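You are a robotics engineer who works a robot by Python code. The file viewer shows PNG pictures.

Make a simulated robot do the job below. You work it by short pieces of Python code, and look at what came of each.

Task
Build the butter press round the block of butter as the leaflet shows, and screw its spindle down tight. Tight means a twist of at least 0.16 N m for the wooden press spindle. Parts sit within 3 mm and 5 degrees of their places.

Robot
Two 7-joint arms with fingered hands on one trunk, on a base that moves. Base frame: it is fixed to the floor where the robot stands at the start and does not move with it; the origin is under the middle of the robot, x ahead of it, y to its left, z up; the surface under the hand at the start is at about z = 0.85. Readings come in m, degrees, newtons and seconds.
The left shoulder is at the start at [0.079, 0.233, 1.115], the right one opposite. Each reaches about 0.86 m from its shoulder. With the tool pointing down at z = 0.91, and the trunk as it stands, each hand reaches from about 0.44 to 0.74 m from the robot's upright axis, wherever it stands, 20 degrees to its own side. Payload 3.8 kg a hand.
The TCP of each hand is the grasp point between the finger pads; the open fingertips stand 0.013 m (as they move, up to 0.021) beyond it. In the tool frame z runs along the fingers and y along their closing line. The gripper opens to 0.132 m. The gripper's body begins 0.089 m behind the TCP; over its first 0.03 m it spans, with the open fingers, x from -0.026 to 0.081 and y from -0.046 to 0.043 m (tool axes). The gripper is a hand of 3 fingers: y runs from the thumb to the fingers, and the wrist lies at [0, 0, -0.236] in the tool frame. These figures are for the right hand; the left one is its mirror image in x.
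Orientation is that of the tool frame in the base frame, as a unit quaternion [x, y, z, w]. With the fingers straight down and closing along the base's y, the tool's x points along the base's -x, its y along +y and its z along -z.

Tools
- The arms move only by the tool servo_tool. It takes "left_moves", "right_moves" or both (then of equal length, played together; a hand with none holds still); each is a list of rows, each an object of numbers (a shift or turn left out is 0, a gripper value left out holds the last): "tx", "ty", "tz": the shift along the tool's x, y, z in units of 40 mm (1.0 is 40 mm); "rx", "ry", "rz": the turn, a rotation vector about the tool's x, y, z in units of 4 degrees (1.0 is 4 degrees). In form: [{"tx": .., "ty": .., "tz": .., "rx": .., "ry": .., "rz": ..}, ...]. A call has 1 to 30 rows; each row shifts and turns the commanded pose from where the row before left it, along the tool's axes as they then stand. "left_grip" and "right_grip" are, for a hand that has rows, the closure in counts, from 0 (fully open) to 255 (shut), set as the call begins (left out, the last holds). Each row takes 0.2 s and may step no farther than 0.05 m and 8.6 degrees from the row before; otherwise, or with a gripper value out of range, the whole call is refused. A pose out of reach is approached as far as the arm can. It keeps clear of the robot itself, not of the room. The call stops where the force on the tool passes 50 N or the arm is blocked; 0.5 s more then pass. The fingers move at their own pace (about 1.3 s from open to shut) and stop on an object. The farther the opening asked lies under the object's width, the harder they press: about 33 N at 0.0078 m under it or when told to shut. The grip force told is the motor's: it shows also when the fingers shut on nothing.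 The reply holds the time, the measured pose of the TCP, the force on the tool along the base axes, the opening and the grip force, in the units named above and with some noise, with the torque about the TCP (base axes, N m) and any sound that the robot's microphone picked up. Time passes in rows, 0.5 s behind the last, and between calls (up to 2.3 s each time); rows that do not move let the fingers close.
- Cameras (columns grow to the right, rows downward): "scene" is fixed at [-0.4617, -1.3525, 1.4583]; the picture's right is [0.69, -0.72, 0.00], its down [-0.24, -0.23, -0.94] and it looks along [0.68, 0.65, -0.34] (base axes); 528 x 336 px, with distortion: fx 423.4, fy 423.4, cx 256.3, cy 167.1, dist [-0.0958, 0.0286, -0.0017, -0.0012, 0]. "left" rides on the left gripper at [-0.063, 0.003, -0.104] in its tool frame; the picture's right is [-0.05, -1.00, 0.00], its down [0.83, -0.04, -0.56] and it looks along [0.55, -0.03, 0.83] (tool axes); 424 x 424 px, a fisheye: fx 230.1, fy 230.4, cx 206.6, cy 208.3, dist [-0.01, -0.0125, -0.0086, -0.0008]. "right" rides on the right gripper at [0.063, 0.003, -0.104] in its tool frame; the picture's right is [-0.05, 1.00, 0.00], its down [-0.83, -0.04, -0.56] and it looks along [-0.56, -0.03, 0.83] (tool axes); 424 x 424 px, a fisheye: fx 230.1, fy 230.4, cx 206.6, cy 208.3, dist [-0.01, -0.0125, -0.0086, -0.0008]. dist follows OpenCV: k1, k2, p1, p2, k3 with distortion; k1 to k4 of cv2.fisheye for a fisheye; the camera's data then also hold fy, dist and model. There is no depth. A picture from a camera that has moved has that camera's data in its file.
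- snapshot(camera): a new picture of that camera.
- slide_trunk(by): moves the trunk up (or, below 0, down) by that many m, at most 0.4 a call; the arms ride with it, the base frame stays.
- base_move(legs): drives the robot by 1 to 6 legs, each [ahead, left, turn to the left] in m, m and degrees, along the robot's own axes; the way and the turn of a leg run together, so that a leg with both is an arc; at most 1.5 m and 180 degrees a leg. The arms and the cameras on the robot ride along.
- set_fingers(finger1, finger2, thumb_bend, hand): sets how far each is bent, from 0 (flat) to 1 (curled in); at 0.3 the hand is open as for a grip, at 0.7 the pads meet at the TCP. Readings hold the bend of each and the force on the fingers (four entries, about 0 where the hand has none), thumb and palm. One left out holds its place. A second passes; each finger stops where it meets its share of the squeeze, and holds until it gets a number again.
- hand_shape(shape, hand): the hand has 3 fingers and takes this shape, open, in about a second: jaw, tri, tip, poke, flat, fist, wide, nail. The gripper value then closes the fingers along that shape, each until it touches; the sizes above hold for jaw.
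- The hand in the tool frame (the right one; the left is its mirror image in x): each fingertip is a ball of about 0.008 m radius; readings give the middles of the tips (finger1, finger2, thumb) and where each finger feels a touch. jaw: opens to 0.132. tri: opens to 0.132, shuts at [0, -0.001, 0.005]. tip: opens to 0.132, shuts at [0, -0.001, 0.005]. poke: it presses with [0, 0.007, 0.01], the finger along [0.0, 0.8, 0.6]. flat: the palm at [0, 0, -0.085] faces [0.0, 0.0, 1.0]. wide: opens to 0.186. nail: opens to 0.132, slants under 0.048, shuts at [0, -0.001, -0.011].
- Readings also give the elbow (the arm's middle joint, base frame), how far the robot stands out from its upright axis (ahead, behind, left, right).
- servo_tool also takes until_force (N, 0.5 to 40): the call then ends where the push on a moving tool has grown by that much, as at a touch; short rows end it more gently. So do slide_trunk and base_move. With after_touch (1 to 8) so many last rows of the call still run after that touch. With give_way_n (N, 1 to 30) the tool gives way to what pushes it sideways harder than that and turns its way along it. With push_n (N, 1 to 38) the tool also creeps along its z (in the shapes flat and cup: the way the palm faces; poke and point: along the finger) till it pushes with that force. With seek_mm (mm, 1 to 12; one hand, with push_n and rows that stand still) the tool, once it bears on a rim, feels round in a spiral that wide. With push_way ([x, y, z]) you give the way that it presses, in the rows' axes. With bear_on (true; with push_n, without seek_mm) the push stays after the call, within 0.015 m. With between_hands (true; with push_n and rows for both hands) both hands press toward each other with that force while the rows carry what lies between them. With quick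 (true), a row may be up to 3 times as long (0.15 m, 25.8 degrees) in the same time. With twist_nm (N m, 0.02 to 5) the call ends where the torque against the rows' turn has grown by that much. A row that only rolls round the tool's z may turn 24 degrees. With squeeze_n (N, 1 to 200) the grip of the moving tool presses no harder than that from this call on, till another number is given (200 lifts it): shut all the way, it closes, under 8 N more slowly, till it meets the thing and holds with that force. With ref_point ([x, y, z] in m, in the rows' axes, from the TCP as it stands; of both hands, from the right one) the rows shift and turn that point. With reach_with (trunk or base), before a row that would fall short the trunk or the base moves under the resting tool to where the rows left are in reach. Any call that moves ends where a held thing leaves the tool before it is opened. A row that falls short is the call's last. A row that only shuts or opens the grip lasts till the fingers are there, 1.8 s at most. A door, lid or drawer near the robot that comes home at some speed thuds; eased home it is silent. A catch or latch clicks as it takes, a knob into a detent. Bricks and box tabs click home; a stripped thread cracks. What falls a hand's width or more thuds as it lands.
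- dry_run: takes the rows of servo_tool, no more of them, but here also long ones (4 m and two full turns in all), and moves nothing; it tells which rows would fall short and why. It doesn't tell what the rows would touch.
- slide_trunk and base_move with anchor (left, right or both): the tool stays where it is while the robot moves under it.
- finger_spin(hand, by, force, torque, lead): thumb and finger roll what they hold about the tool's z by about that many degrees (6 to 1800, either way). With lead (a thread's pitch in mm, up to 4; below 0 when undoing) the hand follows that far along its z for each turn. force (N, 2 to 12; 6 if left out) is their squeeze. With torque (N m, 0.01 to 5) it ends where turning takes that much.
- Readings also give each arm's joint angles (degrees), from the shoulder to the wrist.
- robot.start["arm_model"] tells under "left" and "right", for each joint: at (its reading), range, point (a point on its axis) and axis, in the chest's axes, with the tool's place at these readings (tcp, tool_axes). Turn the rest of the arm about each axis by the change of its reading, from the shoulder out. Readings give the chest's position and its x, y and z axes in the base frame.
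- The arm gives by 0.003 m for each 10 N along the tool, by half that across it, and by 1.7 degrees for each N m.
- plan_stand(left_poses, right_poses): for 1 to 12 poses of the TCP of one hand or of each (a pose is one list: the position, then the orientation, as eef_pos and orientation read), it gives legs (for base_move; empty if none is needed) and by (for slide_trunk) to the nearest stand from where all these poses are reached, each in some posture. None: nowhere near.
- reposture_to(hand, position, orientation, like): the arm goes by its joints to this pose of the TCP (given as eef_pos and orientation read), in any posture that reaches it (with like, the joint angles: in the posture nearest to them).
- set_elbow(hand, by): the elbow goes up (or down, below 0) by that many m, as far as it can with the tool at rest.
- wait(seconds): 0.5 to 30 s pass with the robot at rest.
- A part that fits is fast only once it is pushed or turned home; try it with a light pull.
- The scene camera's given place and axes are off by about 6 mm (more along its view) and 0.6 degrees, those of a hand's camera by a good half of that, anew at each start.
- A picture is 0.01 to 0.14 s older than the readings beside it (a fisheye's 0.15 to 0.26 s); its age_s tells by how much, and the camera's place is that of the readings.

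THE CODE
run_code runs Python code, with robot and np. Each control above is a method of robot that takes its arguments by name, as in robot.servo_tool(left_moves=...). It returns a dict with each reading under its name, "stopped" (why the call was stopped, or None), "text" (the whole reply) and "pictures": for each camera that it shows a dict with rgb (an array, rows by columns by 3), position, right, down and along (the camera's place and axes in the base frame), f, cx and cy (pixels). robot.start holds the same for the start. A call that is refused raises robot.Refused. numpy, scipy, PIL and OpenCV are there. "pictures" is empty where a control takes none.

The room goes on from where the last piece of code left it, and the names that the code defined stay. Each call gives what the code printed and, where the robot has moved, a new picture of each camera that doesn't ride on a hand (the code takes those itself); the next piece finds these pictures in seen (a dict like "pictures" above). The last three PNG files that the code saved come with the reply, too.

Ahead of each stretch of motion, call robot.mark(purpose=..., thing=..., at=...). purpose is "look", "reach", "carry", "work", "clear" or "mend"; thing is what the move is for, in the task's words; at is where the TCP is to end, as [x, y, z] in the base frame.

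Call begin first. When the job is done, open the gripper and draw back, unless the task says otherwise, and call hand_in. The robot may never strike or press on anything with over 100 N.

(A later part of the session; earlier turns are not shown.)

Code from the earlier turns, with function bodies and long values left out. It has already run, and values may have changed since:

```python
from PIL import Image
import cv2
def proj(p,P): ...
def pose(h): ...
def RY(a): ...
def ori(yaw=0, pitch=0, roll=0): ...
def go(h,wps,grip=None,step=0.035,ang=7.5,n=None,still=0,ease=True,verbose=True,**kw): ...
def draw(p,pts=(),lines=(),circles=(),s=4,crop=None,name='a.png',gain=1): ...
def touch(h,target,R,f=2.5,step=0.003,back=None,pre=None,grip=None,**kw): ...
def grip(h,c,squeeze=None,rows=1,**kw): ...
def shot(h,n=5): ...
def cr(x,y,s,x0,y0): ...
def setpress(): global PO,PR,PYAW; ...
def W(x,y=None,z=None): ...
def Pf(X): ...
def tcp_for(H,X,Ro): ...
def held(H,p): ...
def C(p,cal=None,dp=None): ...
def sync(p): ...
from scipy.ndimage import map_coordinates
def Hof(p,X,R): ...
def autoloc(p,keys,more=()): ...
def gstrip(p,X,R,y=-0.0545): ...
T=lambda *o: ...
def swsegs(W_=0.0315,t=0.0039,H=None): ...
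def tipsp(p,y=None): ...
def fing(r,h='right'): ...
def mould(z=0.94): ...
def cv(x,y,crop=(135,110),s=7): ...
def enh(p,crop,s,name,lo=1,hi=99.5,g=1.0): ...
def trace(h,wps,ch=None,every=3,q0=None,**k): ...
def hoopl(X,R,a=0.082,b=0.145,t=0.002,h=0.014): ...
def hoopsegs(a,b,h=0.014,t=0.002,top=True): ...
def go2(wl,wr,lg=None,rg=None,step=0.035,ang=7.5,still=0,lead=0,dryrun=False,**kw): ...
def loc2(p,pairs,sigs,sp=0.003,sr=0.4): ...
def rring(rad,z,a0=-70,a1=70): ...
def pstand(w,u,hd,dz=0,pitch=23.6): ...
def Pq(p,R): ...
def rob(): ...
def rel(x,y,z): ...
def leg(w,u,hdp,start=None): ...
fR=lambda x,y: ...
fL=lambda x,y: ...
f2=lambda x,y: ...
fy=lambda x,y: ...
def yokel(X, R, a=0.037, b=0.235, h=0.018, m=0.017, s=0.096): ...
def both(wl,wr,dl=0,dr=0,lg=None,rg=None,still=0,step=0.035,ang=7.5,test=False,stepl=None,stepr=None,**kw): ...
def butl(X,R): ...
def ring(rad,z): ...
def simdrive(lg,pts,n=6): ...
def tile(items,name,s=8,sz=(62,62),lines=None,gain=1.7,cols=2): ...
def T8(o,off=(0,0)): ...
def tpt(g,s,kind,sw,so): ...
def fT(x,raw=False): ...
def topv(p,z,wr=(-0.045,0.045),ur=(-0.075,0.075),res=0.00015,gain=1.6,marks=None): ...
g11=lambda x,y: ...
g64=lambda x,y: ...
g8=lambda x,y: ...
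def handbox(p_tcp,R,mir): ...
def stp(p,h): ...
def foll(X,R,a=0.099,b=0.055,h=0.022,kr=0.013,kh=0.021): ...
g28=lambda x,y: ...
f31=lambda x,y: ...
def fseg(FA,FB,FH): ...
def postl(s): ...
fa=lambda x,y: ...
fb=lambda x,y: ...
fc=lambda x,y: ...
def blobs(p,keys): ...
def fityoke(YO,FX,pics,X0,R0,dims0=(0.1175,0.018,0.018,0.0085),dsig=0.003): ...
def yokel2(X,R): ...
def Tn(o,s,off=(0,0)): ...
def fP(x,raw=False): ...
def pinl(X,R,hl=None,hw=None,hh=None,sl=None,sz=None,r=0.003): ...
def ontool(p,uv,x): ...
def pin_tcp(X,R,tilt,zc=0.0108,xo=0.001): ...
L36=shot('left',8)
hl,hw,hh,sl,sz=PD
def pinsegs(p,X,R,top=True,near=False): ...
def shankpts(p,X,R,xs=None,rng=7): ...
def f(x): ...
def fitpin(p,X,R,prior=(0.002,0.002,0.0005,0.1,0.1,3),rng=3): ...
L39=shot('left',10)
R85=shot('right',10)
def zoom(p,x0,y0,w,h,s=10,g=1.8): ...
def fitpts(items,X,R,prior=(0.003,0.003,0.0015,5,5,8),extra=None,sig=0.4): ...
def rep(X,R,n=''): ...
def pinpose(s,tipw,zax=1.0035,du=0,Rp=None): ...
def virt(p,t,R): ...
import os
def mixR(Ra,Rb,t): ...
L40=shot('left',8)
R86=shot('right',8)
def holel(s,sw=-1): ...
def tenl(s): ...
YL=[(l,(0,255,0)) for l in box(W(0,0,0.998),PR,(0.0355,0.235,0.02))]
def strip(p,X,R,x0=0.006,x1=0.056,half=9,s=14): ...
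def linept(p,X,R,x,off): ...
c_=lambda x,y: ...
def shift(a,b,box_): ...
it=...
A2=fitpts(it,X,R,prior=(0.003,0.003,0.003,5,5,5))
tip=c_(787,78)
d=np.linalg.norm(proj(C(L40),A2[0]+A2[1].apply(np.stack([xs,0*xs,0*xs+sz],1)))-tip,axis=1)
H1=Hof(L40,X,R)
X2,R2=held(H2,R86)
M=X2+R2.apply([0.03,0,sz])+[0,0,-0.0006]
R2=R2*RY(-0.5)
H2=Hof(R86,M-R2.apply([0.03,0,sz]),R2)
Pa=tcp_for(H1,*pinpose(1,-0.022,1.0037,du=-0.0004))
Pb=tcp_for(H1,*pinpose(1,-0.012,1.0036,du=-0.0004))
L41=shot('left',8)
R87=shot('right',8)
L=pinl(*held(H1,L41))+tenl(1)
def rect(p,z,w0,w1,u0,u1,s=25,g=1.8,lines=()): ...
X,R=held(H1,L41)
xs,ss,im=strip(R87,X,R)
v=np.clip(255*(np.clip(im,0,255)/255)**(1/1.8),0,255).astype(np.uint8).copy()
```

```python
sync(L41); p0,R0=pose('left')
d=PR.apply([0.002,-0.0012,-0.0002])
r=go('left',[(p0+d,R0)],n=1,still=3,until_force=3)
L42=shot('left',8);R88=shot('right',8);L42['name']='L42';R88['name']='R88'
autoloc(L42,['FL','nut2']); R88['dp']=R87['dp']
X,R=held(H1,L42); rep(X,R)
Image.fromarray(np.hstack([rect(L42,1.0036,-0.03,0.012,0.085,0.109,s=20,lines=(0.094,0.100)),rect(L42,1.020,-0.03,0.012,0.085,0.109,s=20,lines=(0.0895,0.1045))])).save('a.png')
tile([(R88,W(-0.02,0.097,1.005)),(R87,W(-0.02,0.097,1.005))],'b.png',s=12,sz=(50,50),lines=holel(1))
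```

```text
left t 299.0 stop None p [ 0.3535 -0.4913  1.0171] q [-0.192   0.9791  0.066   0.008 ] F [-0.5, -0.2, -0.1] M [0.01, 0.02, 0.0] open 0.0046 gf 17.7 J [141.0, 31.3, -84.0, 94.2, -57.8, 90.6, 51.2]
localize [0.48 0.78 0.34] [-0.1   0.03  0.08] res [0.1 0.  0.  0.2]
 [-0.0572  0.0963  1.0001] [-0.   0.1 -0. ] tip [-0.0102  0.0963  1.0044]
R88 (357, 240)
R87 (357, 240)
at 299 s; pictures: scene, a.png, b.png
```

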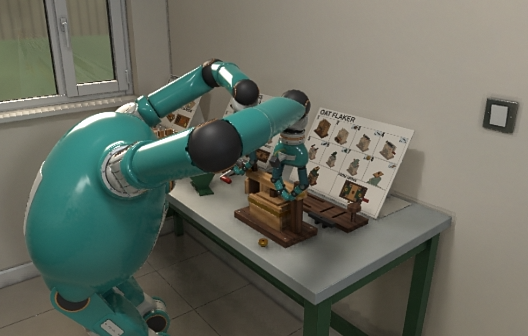

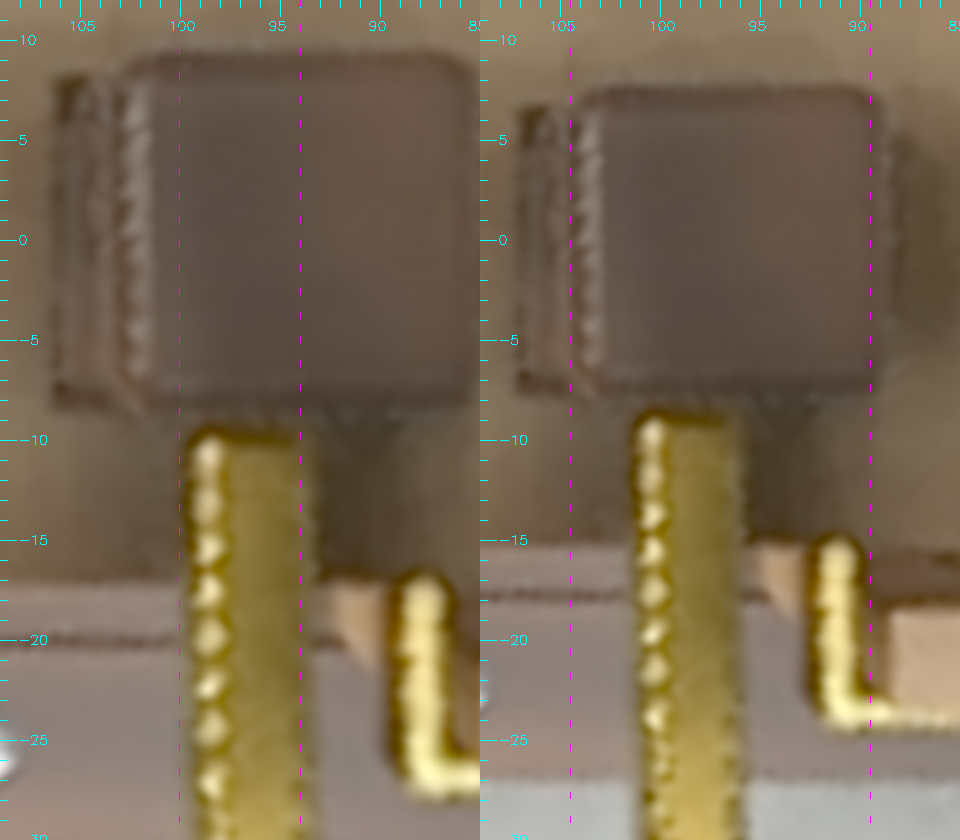

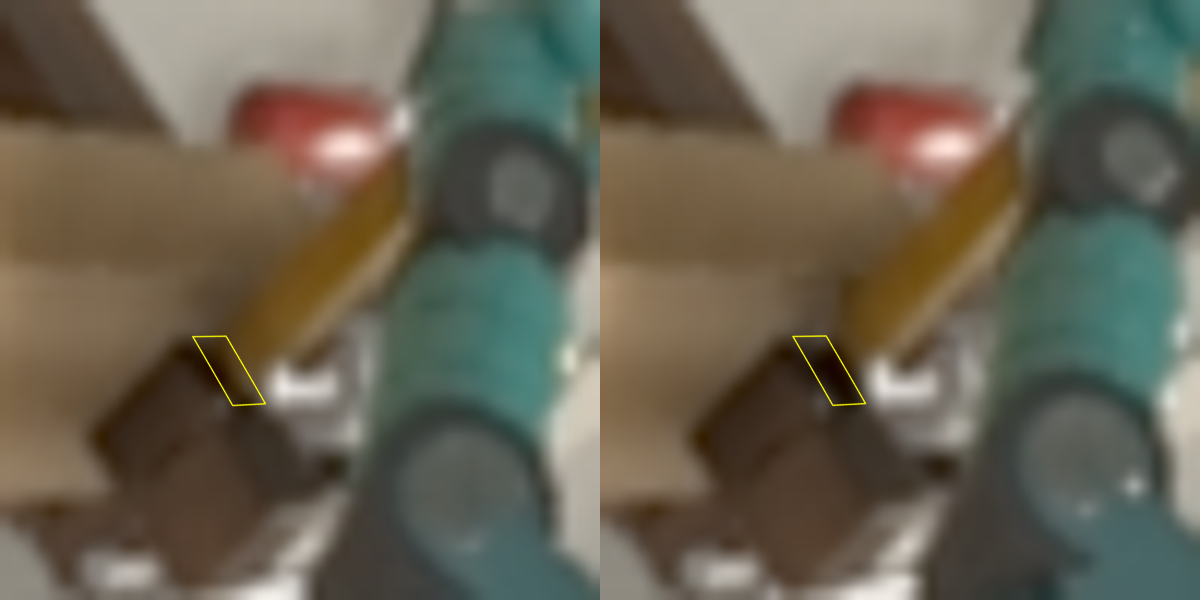

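```python
Xr,Rr_=pinpose(1,-0.010,1.0035,du=-0.0003)
ims=[]
for p in(R87,R88):
    xs,ss,im=strip(p,Xr,Rr_)
    v=np.clip(255*(np.clip(im,0,255)/255)**(1/1.8),0,255).astype(np.uint8).copy()
    for k in(-3,0,3): cv2.line(v,(0,126+14*k),(v.shape[1],126+14*k),(255,0,255),1)
    ims.append(v)
    for x in(0.024,0.03,0.036):
        i=int(np.argmin(abs(xs-x))); pr=im[:,i-14:i+15].mean(1); m=(ss>-5)&(ss<0); print(p['name'],x,'bright facet at %.2f'%ss[m][np.argmax(pr[m].sum(1))], 'min blue %.2f'%ss[np.argmin(pr[:,2])])
Image.fromarray(np.vstack(ims)).resize((v.shape[1]*2,v.shape[0]*4)).save('a.png')
```

```text
R87 0.024 bright facet at -2.64 min blue -0.50
R87 0.03 bright facet at -2.71 min blue -0.43
R87 0.036 bright facet at -2.57 min blue 0.00
R88 0.024 bright facet at -2.71 min blue -1.00
R88 0.03 bright facet at -3.07 min blue -0.64
R88 0.036 bright facet at -2.71 min blue -0.29
at 299 s; pictures: a.png
```

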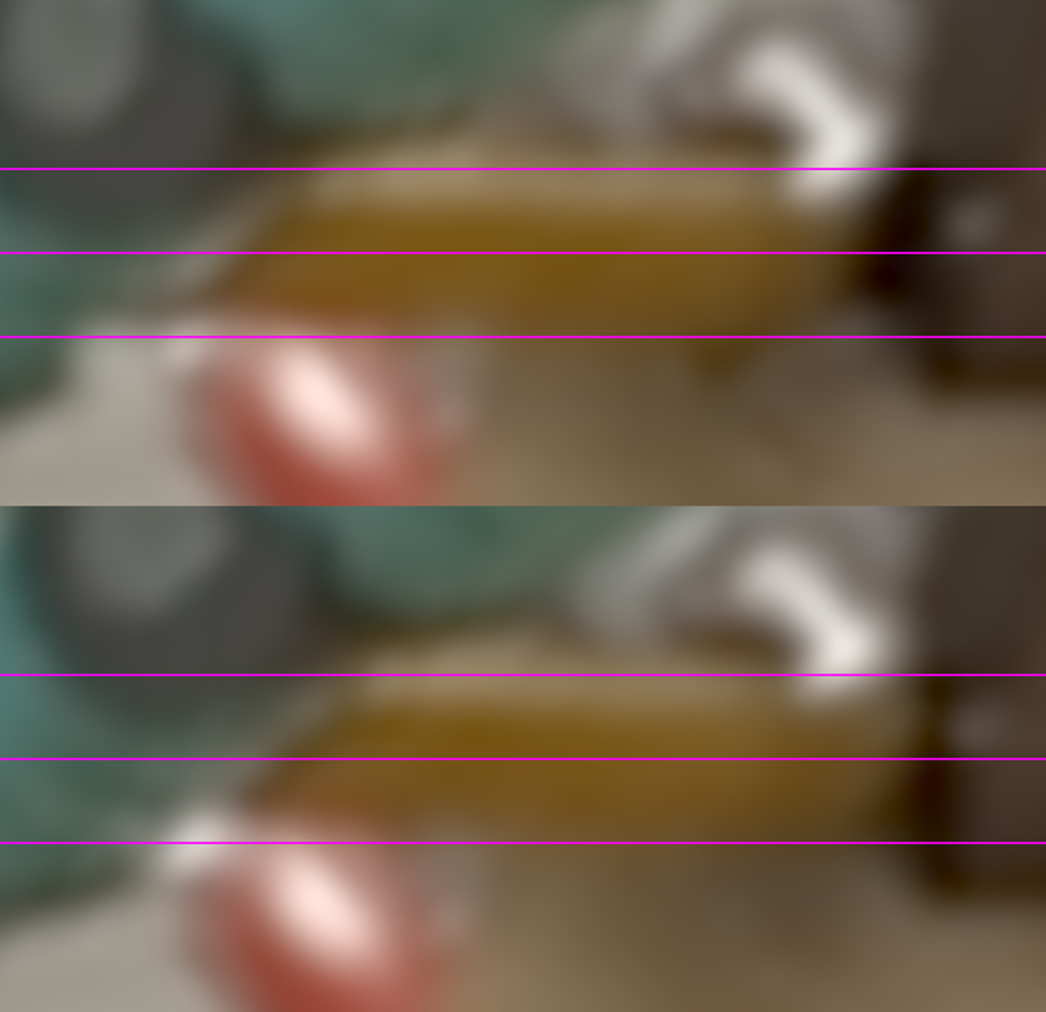

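```python
sync(L42); p0,R0=pose('left')
tg=p0+PR.apply([0.043,0.0002,-0.001])
robot.mark(purpose='work',thing='pin',at=[float(v) for v in tg])
r=touch('left',tg,R0,f=3.0,step=0.003,pre=[(p0+PR.apply([0.0006,0.0002,-0.001]),R0)])
print(r['left_fingertips'],r['left_finger forces'])
L43=shot('left',8);R89=shot('right',8);L43['name']='L43';R89['name']='R89'; R89['dp']=R87['dp']
X,R=held(H1,L43); rep(X,R)
L=pinl(X,R)+tenl(1)
draw(C(L43),lines=L,s=4,crop=(140,60,340,260),name='a.png',gain=1.6)
tile([(R89,W(-0.0,0.097,1.005))],'b.png',s=9,sz=(80,80),lines=[],cols=1)
```

```text
left t 302.9 stop stopped in row 16 (left hand): the force on the tool changed by as much as was asked; the commanded pose now lies on the row's line, as far along as the tool got p [ 0.3924 -0.4963  1.0157] q [-0.192   0.9791  0.066   0.008 ] F [-2.0, 0.7, -0.1] M [0.01, 0.02, 0.0] open 0.0042 gf 17.8 J [139.0, 32.7, -84.9, 89.8, -59.8, 92.6, 45.3]
  !! ["stopped in row 16 (left hand): the force on the tool changed by as much as was asked; the commanded pose now lies on the row's line, as far along as the tool got"]
[[-0.0123, 0.0128, 0.005], [0.0117, -0.0015, -0.0001], [0.0002, -0.0095, 0.0035]] [13.2, 0.0, 0.0, 0.0, 14.9, 0.1]
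 [-0.0179  0.0971  0.9989] [ 0.1  0.  -0.1] tip [0.0291 0.097  1.0033]
Traceback (most recent call last):
  File "code220", line 8, in <module>
    L=pinl(X,R)+tenl(1)
      ~~~~^^^^^
  File "code194", line 28, in pinl
    L=[(l,(0,255,255)) for l in box(X+R.apply([0,0,hh]),R,(hl,hw,hh))]
                                ~~~^^^^^^^^^^^^^^^^^^^^^^^^^^^^^^^^^^
  File "code43", line 6, in box
    a,b,c=dims; T=R.apply(rect(a,b))+X; B=R.apply(rect(a,b,-c))+X
                          ~~~~^^^^^
TypeError: rect() missing 4 required positional arguments: 'w0', 'w1', 'u0', and 'u1'
at 303 s; pictures: scene
```

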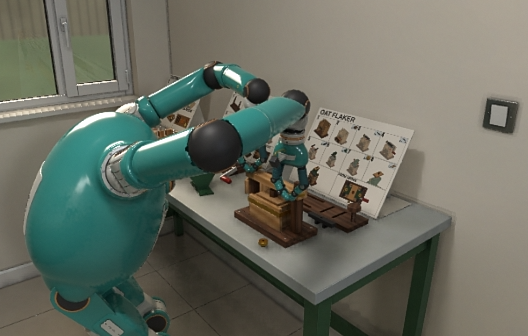

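```python
plan=rect
def rect(a,b,z=0): return np.array([[-a/2,-b/2,z],[a/2,-b/2,z],[a/2,b/2,z],[-a/2,b/2,z],[-a/2,-b/2,z]])
L=pinl(X,R)+tenl(1)
draw(C(L43),lines=L,s=5,crop=(150,90,310,250),name='a.png',gain=1.6); draw(C(L43),lines=[],s=5,crop=(150,90,310,250),name='b.png',gain=1.6)
Image.fromarray(np.hstack([np.array(Image.open(n)) for n in('a.png','b.png')])).save('a.png')
tile([(R89,W(-0.0,0.097,1.005))],'b.png',s=9,sz=(80,80),lines=[],cols=1)
Image.fromarray(np.hstack([plan(L43,z,-0.03,0.035,0.082,0.112,s=14) for z in(1.0036,1.0135,1.020)])).save('c.png')
```

```text
R89 (333, 236)
at 303 s; pictures: a.png, b.png, c.png
```

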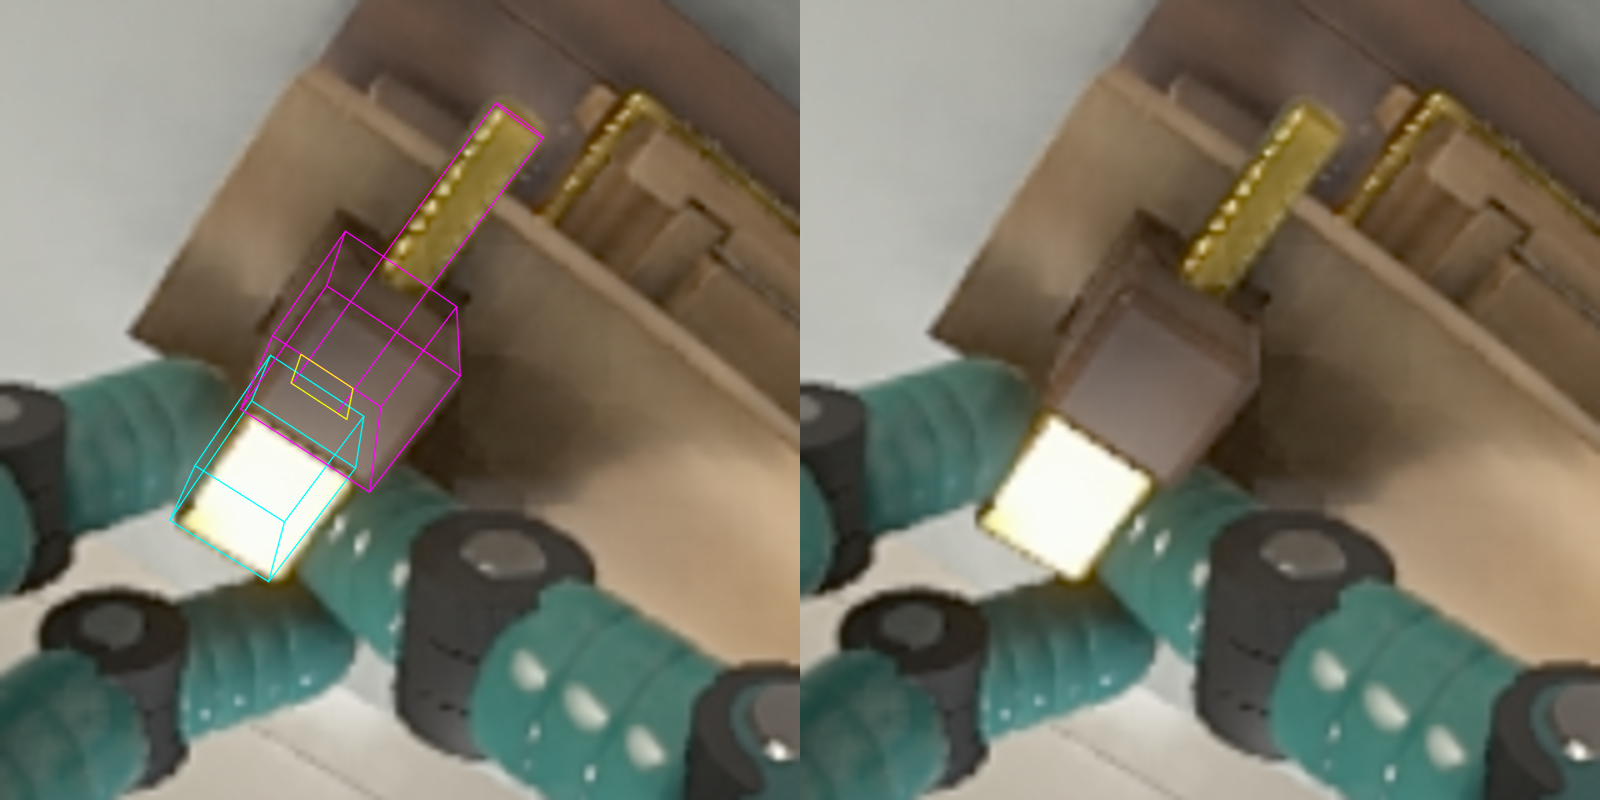

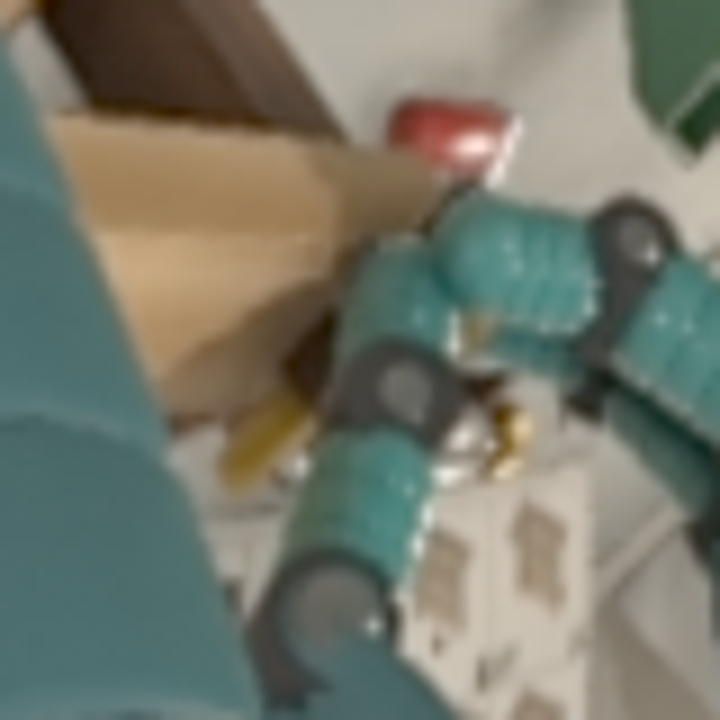

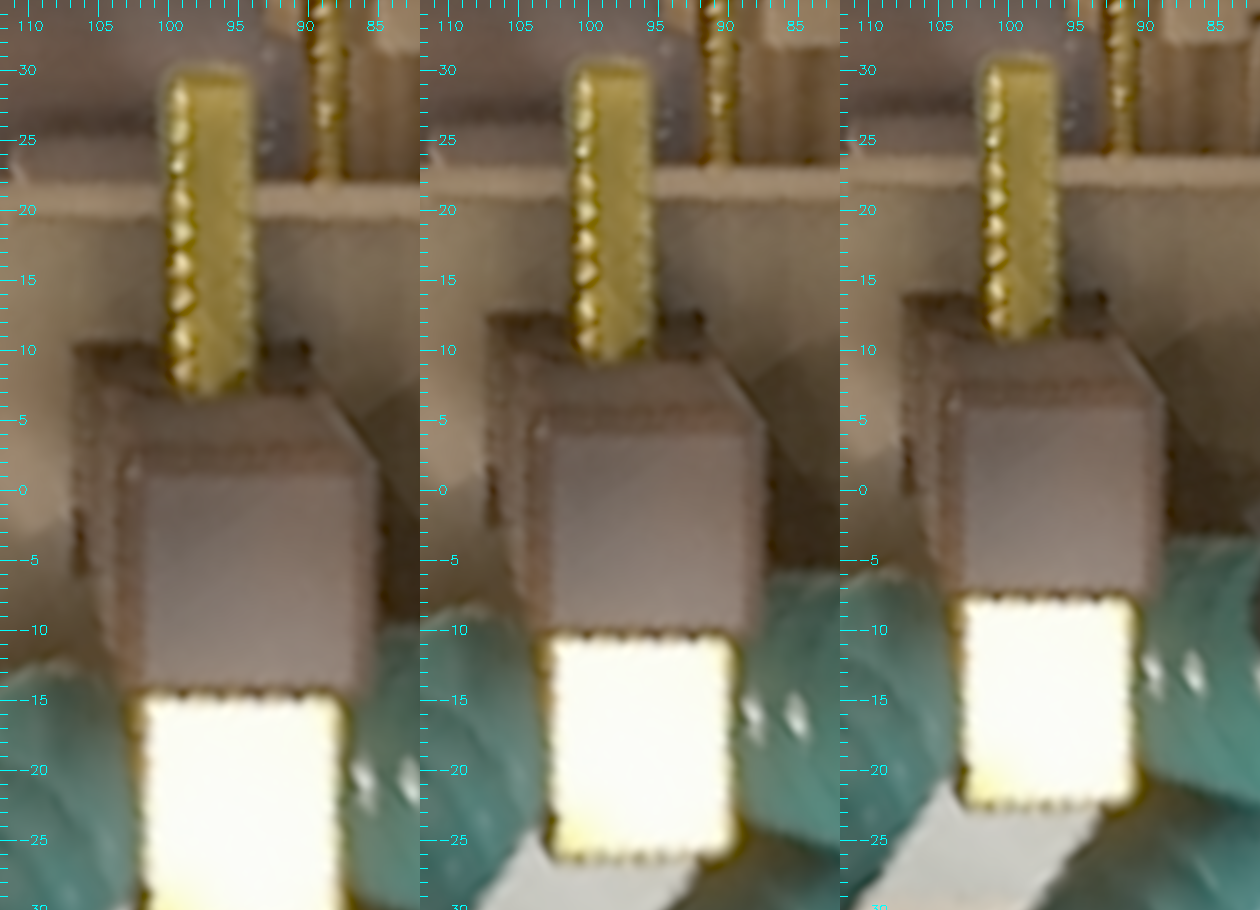

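```python
print({k:v for k,v in r.items() if k.startswith('left') and 'touch' in k})
sync(L43); p0,R0=pose('left')
r=touch('left',p0+PR.apply([0.0045,0,0]),R0,f=6.0,step=0.001)
print(r['left_fingertips'],r['left_finger forces'],{k:v for k,v in r.items() if k.startswith('left') and 'touch' in k})
L44=shot('left',8);L44['name']='L44'
rep(*held(H1,L44))
Image.fromarray(np.hstack([plan(L44,z,-0.03,0.035,0.082,0.112,s=14) for z in(1.0036,1.0135,1.020)])).save('c.png')
```

```text
{'left_touch': [[-0.009, 0.0079, 0.0045], None, [-0.0019, -0.0046, 0.0042]]}
left t 304.6 stop stopped in row 5 (left hand): the force on the tool changed by as much as was asked; the commanded pose now lies on the row's line, as far along as the tool got p [ 0.3929 -0.497   1.015 ] q [-0.192   0.9791  0.066   0.008 ] F [-3.3, 1.0, -1.0] M [0.01, 0.01, 0.01] open 0.0039 gf 18.4 J [138.9, 32.6, -84.9, 89.5, -59.8, 92.6, 45.2]
  !! ["stopped in row 5 (left hand): the force on the tool changed by as much as was asked; the commanded pose now lies on the row's line, as far along as the tool got"]
[[-0.0126, 0.0114, 0.0062], [0.0117, -0.0015, -0.0001], [0.0002, -0.0095, 0.0035]] [14.0, 0.0, 0.1, 0.1, 15.0, 0.1] {'left_touch': [[-0.0086, 0.0073, 0.0052], None, [-0.0017, -0.0047, 0.0037]]}
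 [-0.0185  0.0961  0.9987] [ 0.1  0.1 -0. ] tip [0.0285 0.0961 1.003 ]
at 305 s; pictures: scene, c.png
```

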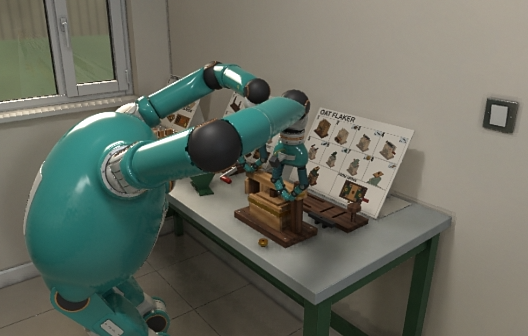

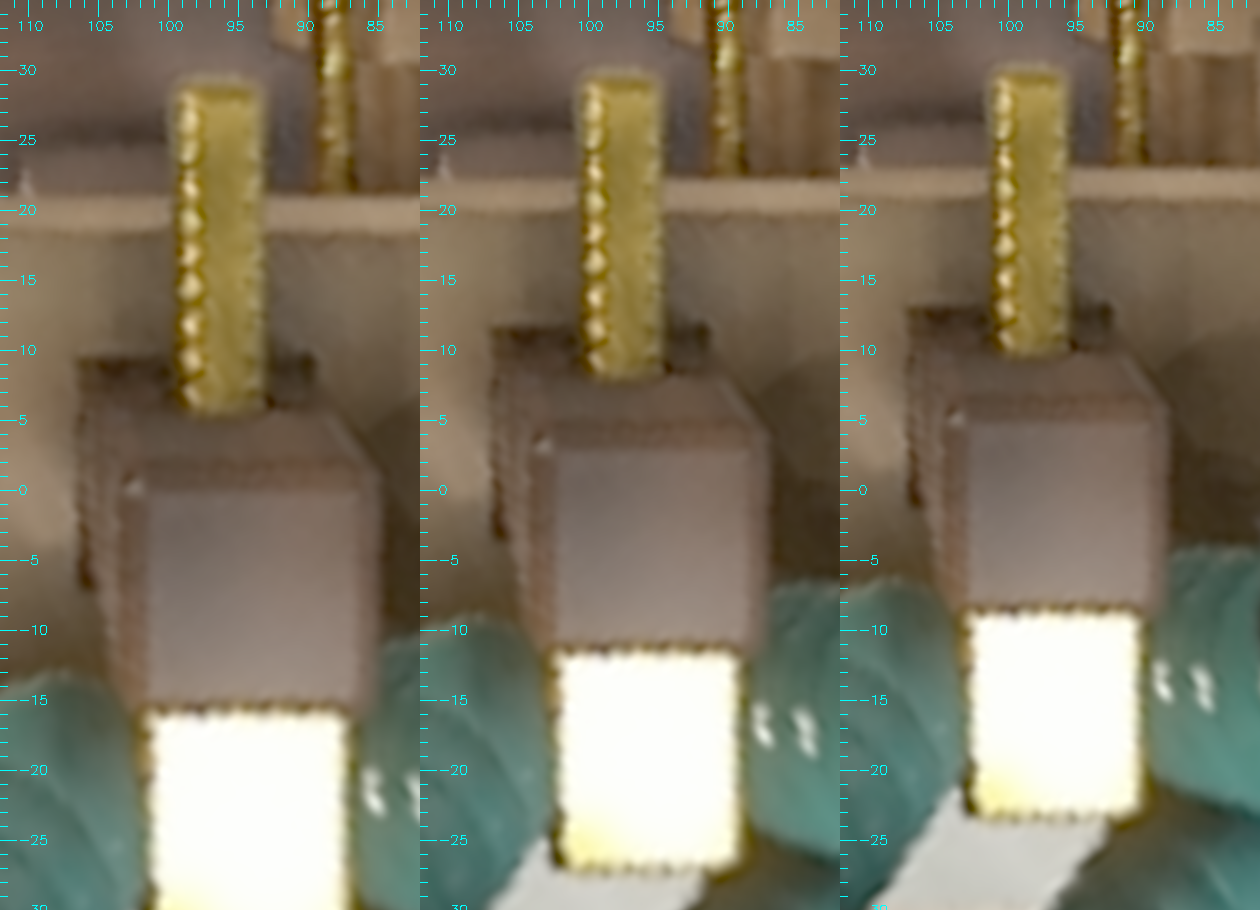

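```python
pl,Rl=pose('left')
Lp=(W(-0.035,0.10,1.058),PR*ori(36))
P2=tcp_for(H2,*pinpose(-1,-0.013,1.0036))
L=pinl(*pinpose(-1,-0.013,1.0036))+tenl(1)+tenl(-1)+YL
draw(C(virt(L36,*Lp)),lines=L,s=2,name='a.png'); draw(C(virt(R85,*P2)),lines=L,s=2,name='b.png')
Image.fromarray(np.hstack([np.array(Image.open(n)) for n in('a.png','b.png')])).save('a.png'); os.remove('b.png')
print(np.round(Pf(pl),4),np.round(Pf(P2[0]),4),np.round((PR.inv()*P2[1]*ori(0).inv()).as_euler('xyz',degrees=True),1))
```

```text
[-0.0219  0.0914  1.015 ] [-0.0634 -0.1026  1.0145] [ 4.7 -4.3 27.9]
at 305 s; pictures: a.png
```

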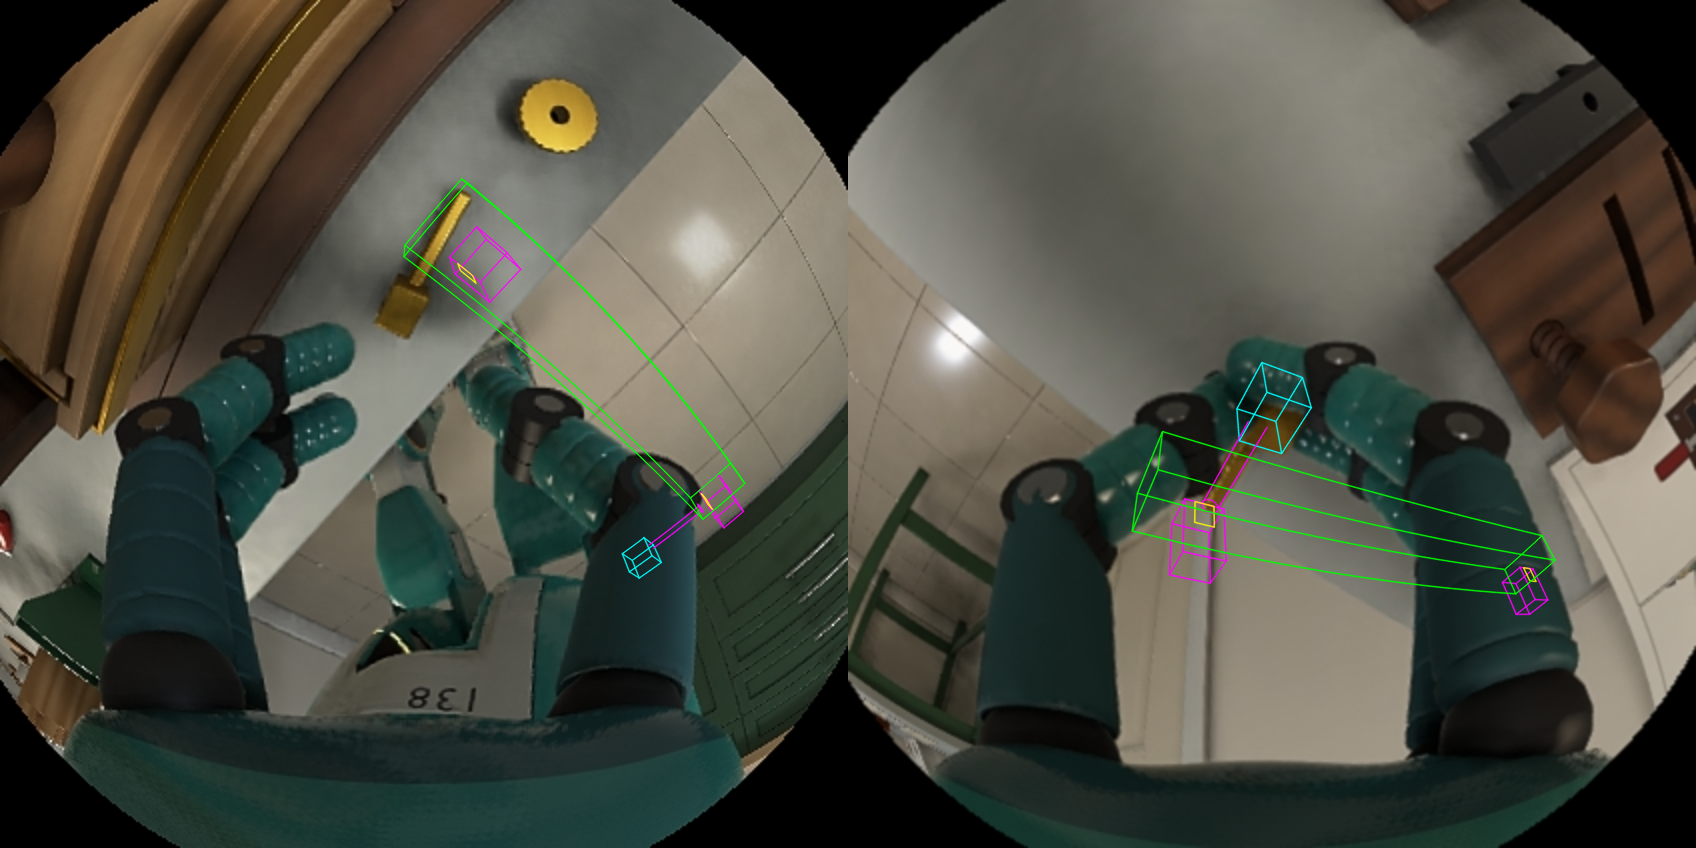

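```python
robot.mark(purpose='clear',thing='pin',at=[float(v) for v in W(-0.05,0.095,1.05)])
r=grip('left',207,rows=2)
pl,Rl=pose('left'); sync(R88)
Lp=(W(-0.05,0.095,1.05),Rl)
Pa=tcp_for(H2,*pinpose(-1,-0.026,1.0055,du=-0.008)); Pb=tcp_for(H2,*pinpose(-1,-0.020,1.0042)); Pc=tcp_for(H2,*pinpose(-1,-0.0135,1.0038))
robot.mark(purpose='carry',thing='pin',at=[float(v) for v in Pc[0]])
r=both([(pl+PR.apply([-0.004,0,0.014]),Rl),Lp],[Pa,Pb,Pc],stepl=0.012,stepr=0.009,ang=3,still=3)
L45=shot('left',8);R90=shot('right',8);L45['name']='L45';R90['name']='R90'
L=pinl(*held(H2,R90))+tenl(1)+tenl(-1); rep(*held(H2,R90))
draw(C(L45),lines=L,s=2,name='a.png',gain=1.5); draw(C(R90),lines=L,s=2,name='b.png',gain=1.5)
Image.fromarray(np.hstack([np.array(Image.open(n)) for n in('a.png','b.png')])).save('a.png'); os.remove('b.png')
```

```text
left t 306.3 stop None p [ 0.394  -0.4967  1.0172] q [-0.193   0.9791  0.064   0.008 ] F [-0.5, 1.7, 6.5] M [-0.18, 0.03, -0.01] open 0.0282 gf 0.2 J [139.0, 32.9, -84.8, 89.6, -59.9, 92.7, 45.1]
  tips [[-0.0117, 0.0211, 0.0053], [0.0111, 0.0209, 0.0044], [0.0001, -0.0235, 0.0044]] ff [0.1, 0.0, 0.1, 0.0, 7.6, 0.1]
left t 308.4 stop None p [ 0.3653 -0.4898  1.0486] q [-0.1901  0.9795  0.066   0.008 ] F [0.6, -0.7, -0.4] M [0.02, -0.03, 0.01] open 0.0254 gf 0.0 J [142.5, 32.6, -82.1, 91.0, -56.2, 94.8, 48.7]
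right t 308.4 stop None p [ 0.3233 -0.6828  1.0143] q [-0.174   0.9831  0.049   0.028 ] F [-0.3, -0.6, -1.2] M [0.0, -0.01, 0.0] open 0.0024 gf 18.3 J [138.2, 89.6, -97.3, 115.0, -61.4, 85.2, 92.9]
 [-0.0604 -0.0961  0.999 ] [ 0.   0.3 -0.2] tip [-0.0135 -0.0963  1.0031]
at 308 s; pictures: scene, a.png
```

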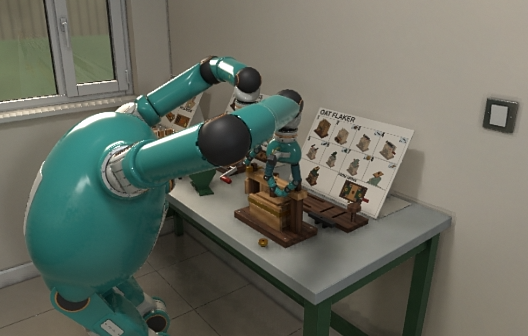

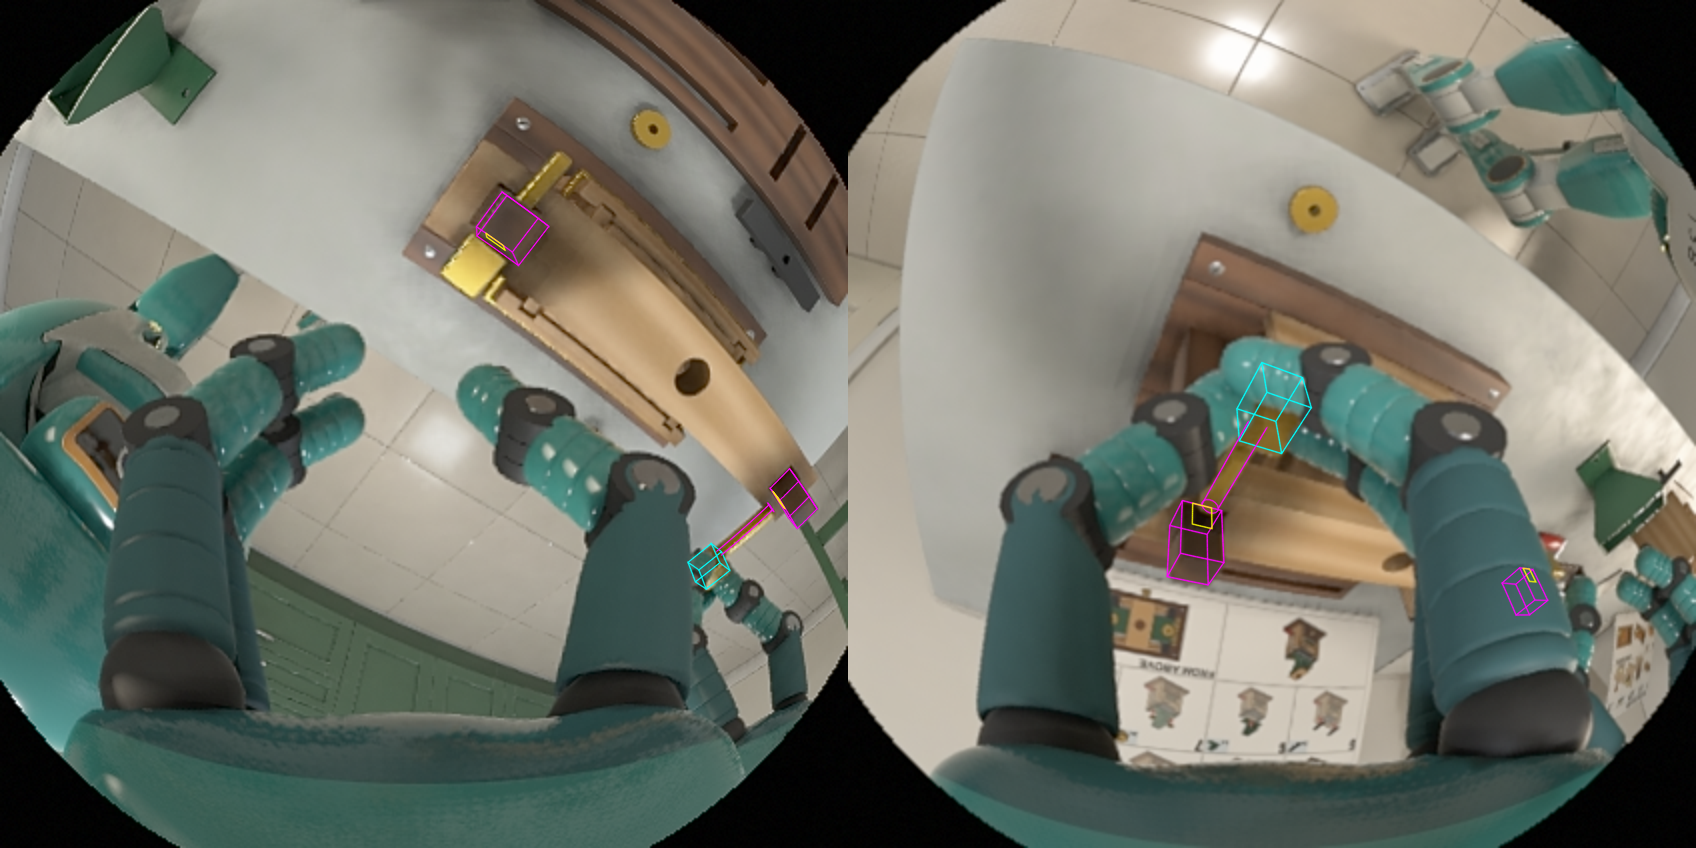

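```python
autoloc(L45,['FL','BL','BR','nut2','bar']); autoloc(R90,['FL','FR','nutb'])
rep(*held(H2,R90))
home1=(W(-0.0075-hl/2,0.097,0.998),PR)
L=pinl(*held(H2,R90))+tenl(1)+tenl(-1)+pinl(*home1)
items=[(L45,W(0.0,0.097,1.005)),(L45,W(-0.025,-0.097,1.005)),(R90,W(-0.018,-0.097,1.005))]
tile(items,'a.png',s=7,sz=(76,76),lines=L,cols=3); tile(items,'b.png',s=7,sz=(76,76),lines=[],cols=3)
Image.fromarray(np.vstack([np.array(Image.open(n)) for n in('a.png','b.png')])).save('a.png'); os.remove('b.png')
tile([(R90,W(-0.011,-0.097,1.005))],'b.png',s=20,sz=(40,40),lines=L,cols=1,gain=2.0); tile([(R90,W(-0.011,-0.097,1.005))],'c.png',s=20,sz=(40,40),lines=[],cols=1,gain=2.0)
Image.fromarray(np.hstack([np.array(Image.open(n)) for n in('b.png','c.png')])).save('b.png'); os.remove('c.png')
```

```text
localize [0.78 0.36 1.31] [-0.09 -0.07  0.14] res [ 0.3 -0.   0.4 -0.1 -0.8  0.8 -0.   0.2 -0.2 -0.6]
localize [ 0.13 -0.59 -0.14] [ 0.09 -0.05  0.06] res [-0.4  0.1 -0.   0.1  0.4 -0.4]
 [-0.0611 -0.0964  0.9986] [-0.   0.4 -0.2] tip [-0.0141 -0.0966  1.0026]
L45 (215, 72)
L45 (341, 223)
R90 (144, 214)
L45 (215, 72)
L45 (341, 223)
R90 (144, 214)
R90 (158, 238)
R90 (158, 238)
at 308 s; pictures: a.png, b.png
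```

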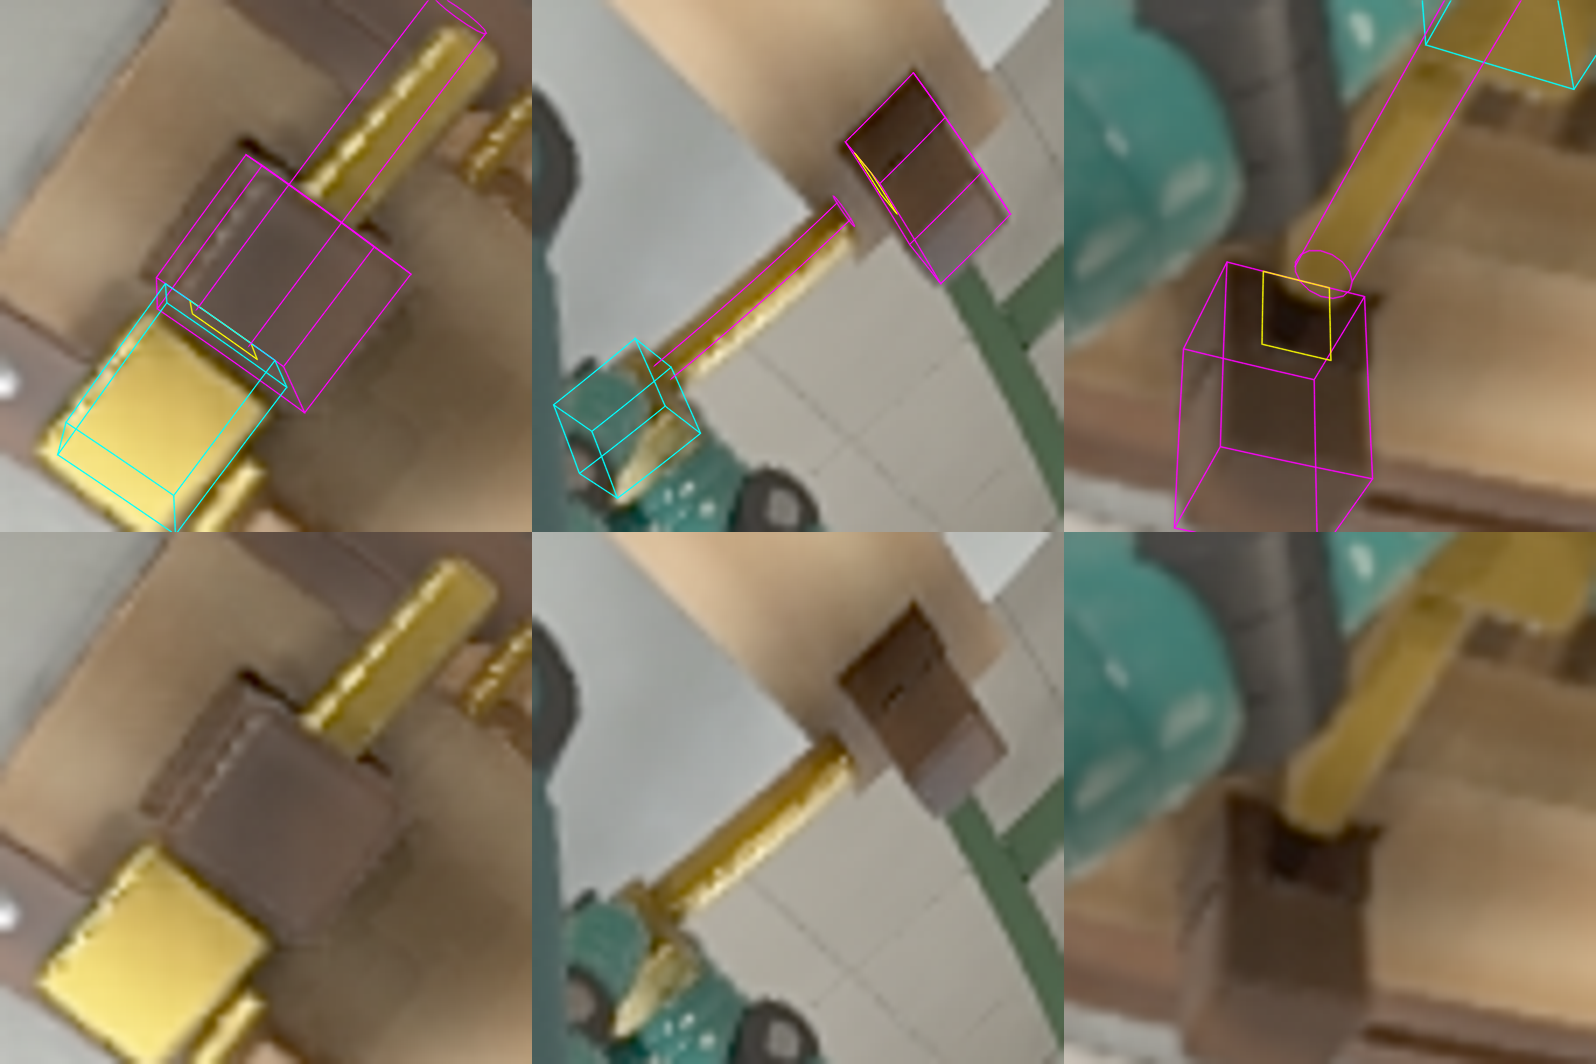

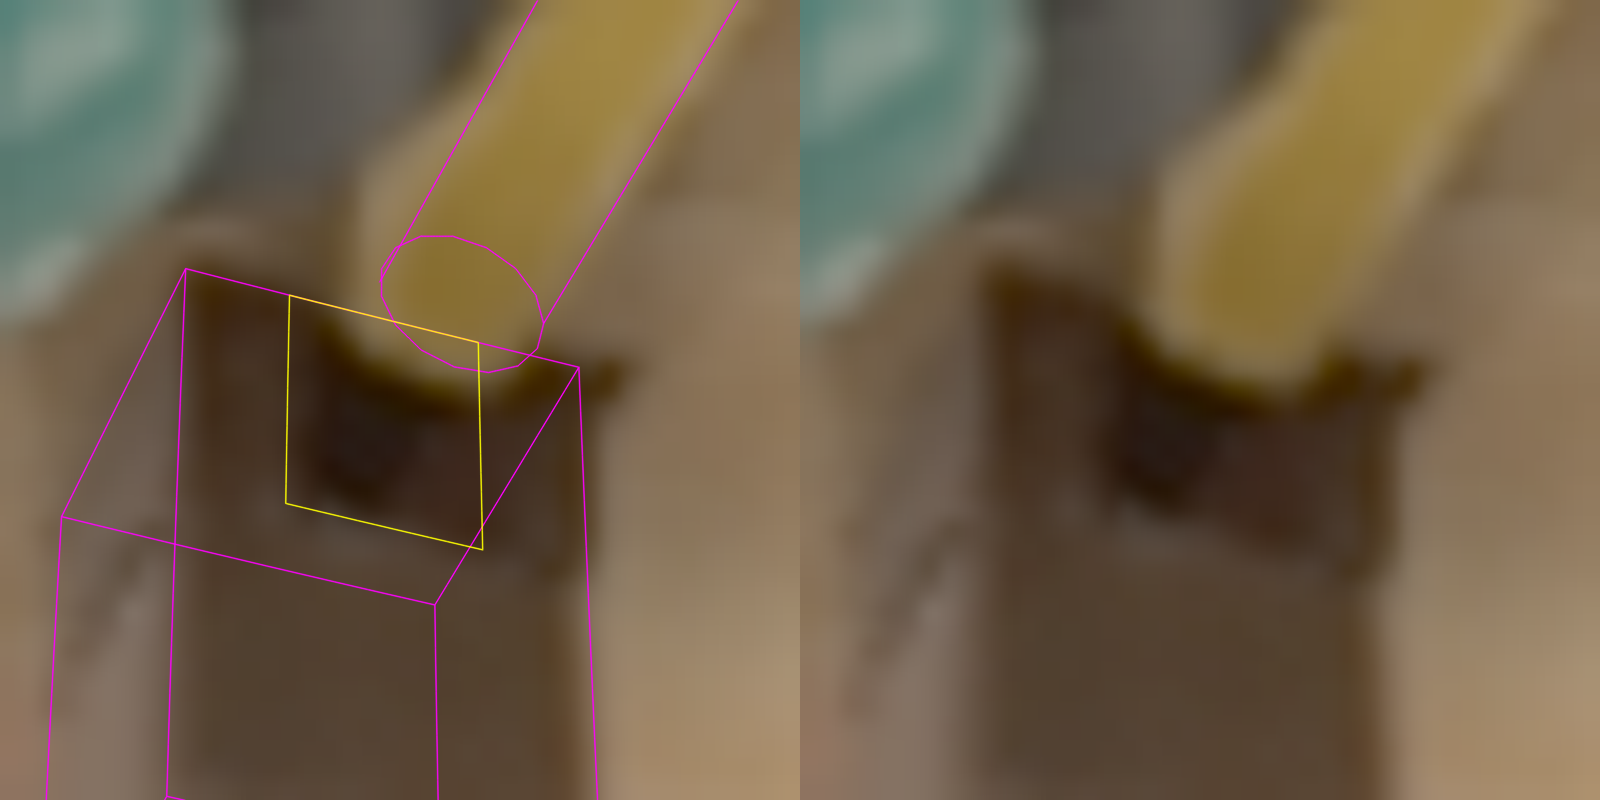

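```python
Image.fromarray(np.hstack([plan(L45,z,-0.032,0.035,0.082,0.112,s=14,lines=(0.0895,0.097,0.1045)) for z in(1.0024,1.0125,1.020)])).save('a.png')
Xr,Rr_=pinpose(-1,-0.0135,1.0035)
xs,ss,im=strip(L45,Xr,Rr_,x1=0.075)
v=np.clip(255*(np.clip(im,0,255)/255)**(1/1.8),0,255).astype(np.uint8).copy()
for k in(-3,0,3): cv2.line(v,(0,126+14*k),(v.shape[1],126+14*k),(255,0,255),1)
Image.fromarray(v).resize((v.shape[1]*2,v.shape[0]*2)).save('b.png')
c=C(L45); P=Xr+Rr_.apply([0.03,0,sz]); lp=linept(L45,Xr,Rr_,0.03,0); print('px/mm z',(proj(c,P+[0,0,.001])-proj(c,P))@lp[3],'u',(proj(c,P+PR.apply([0,.001,0]))-proj(c,P))@lp[3])
Image.fromarray(np.hstack([plan(R90,z,-0.06,0.012,-0.112,-0.082,s=12,lines=(-0.094,-0.100)) for z in(1.0035,)]+[plan(R90,z,-0.06,0.012,-0.112,-0.082,s=12,lines=(-0.0895,-0.1045,-0.0934,-0.1006)) for z in(0.998,1.0076)])).save('c.png')
print(np.round(Pf(C(R90)['position']),4),np.round(Pf(C(L45)['position']),4))
```

```text
px/mm z 0.7014420917586593 u -0.5019799612603744
[-0.1241 -0.1395  1.1079] [0.0072 0.1152 1.1551]
at 308 s; pictures: a.png, b.png, c.png
```

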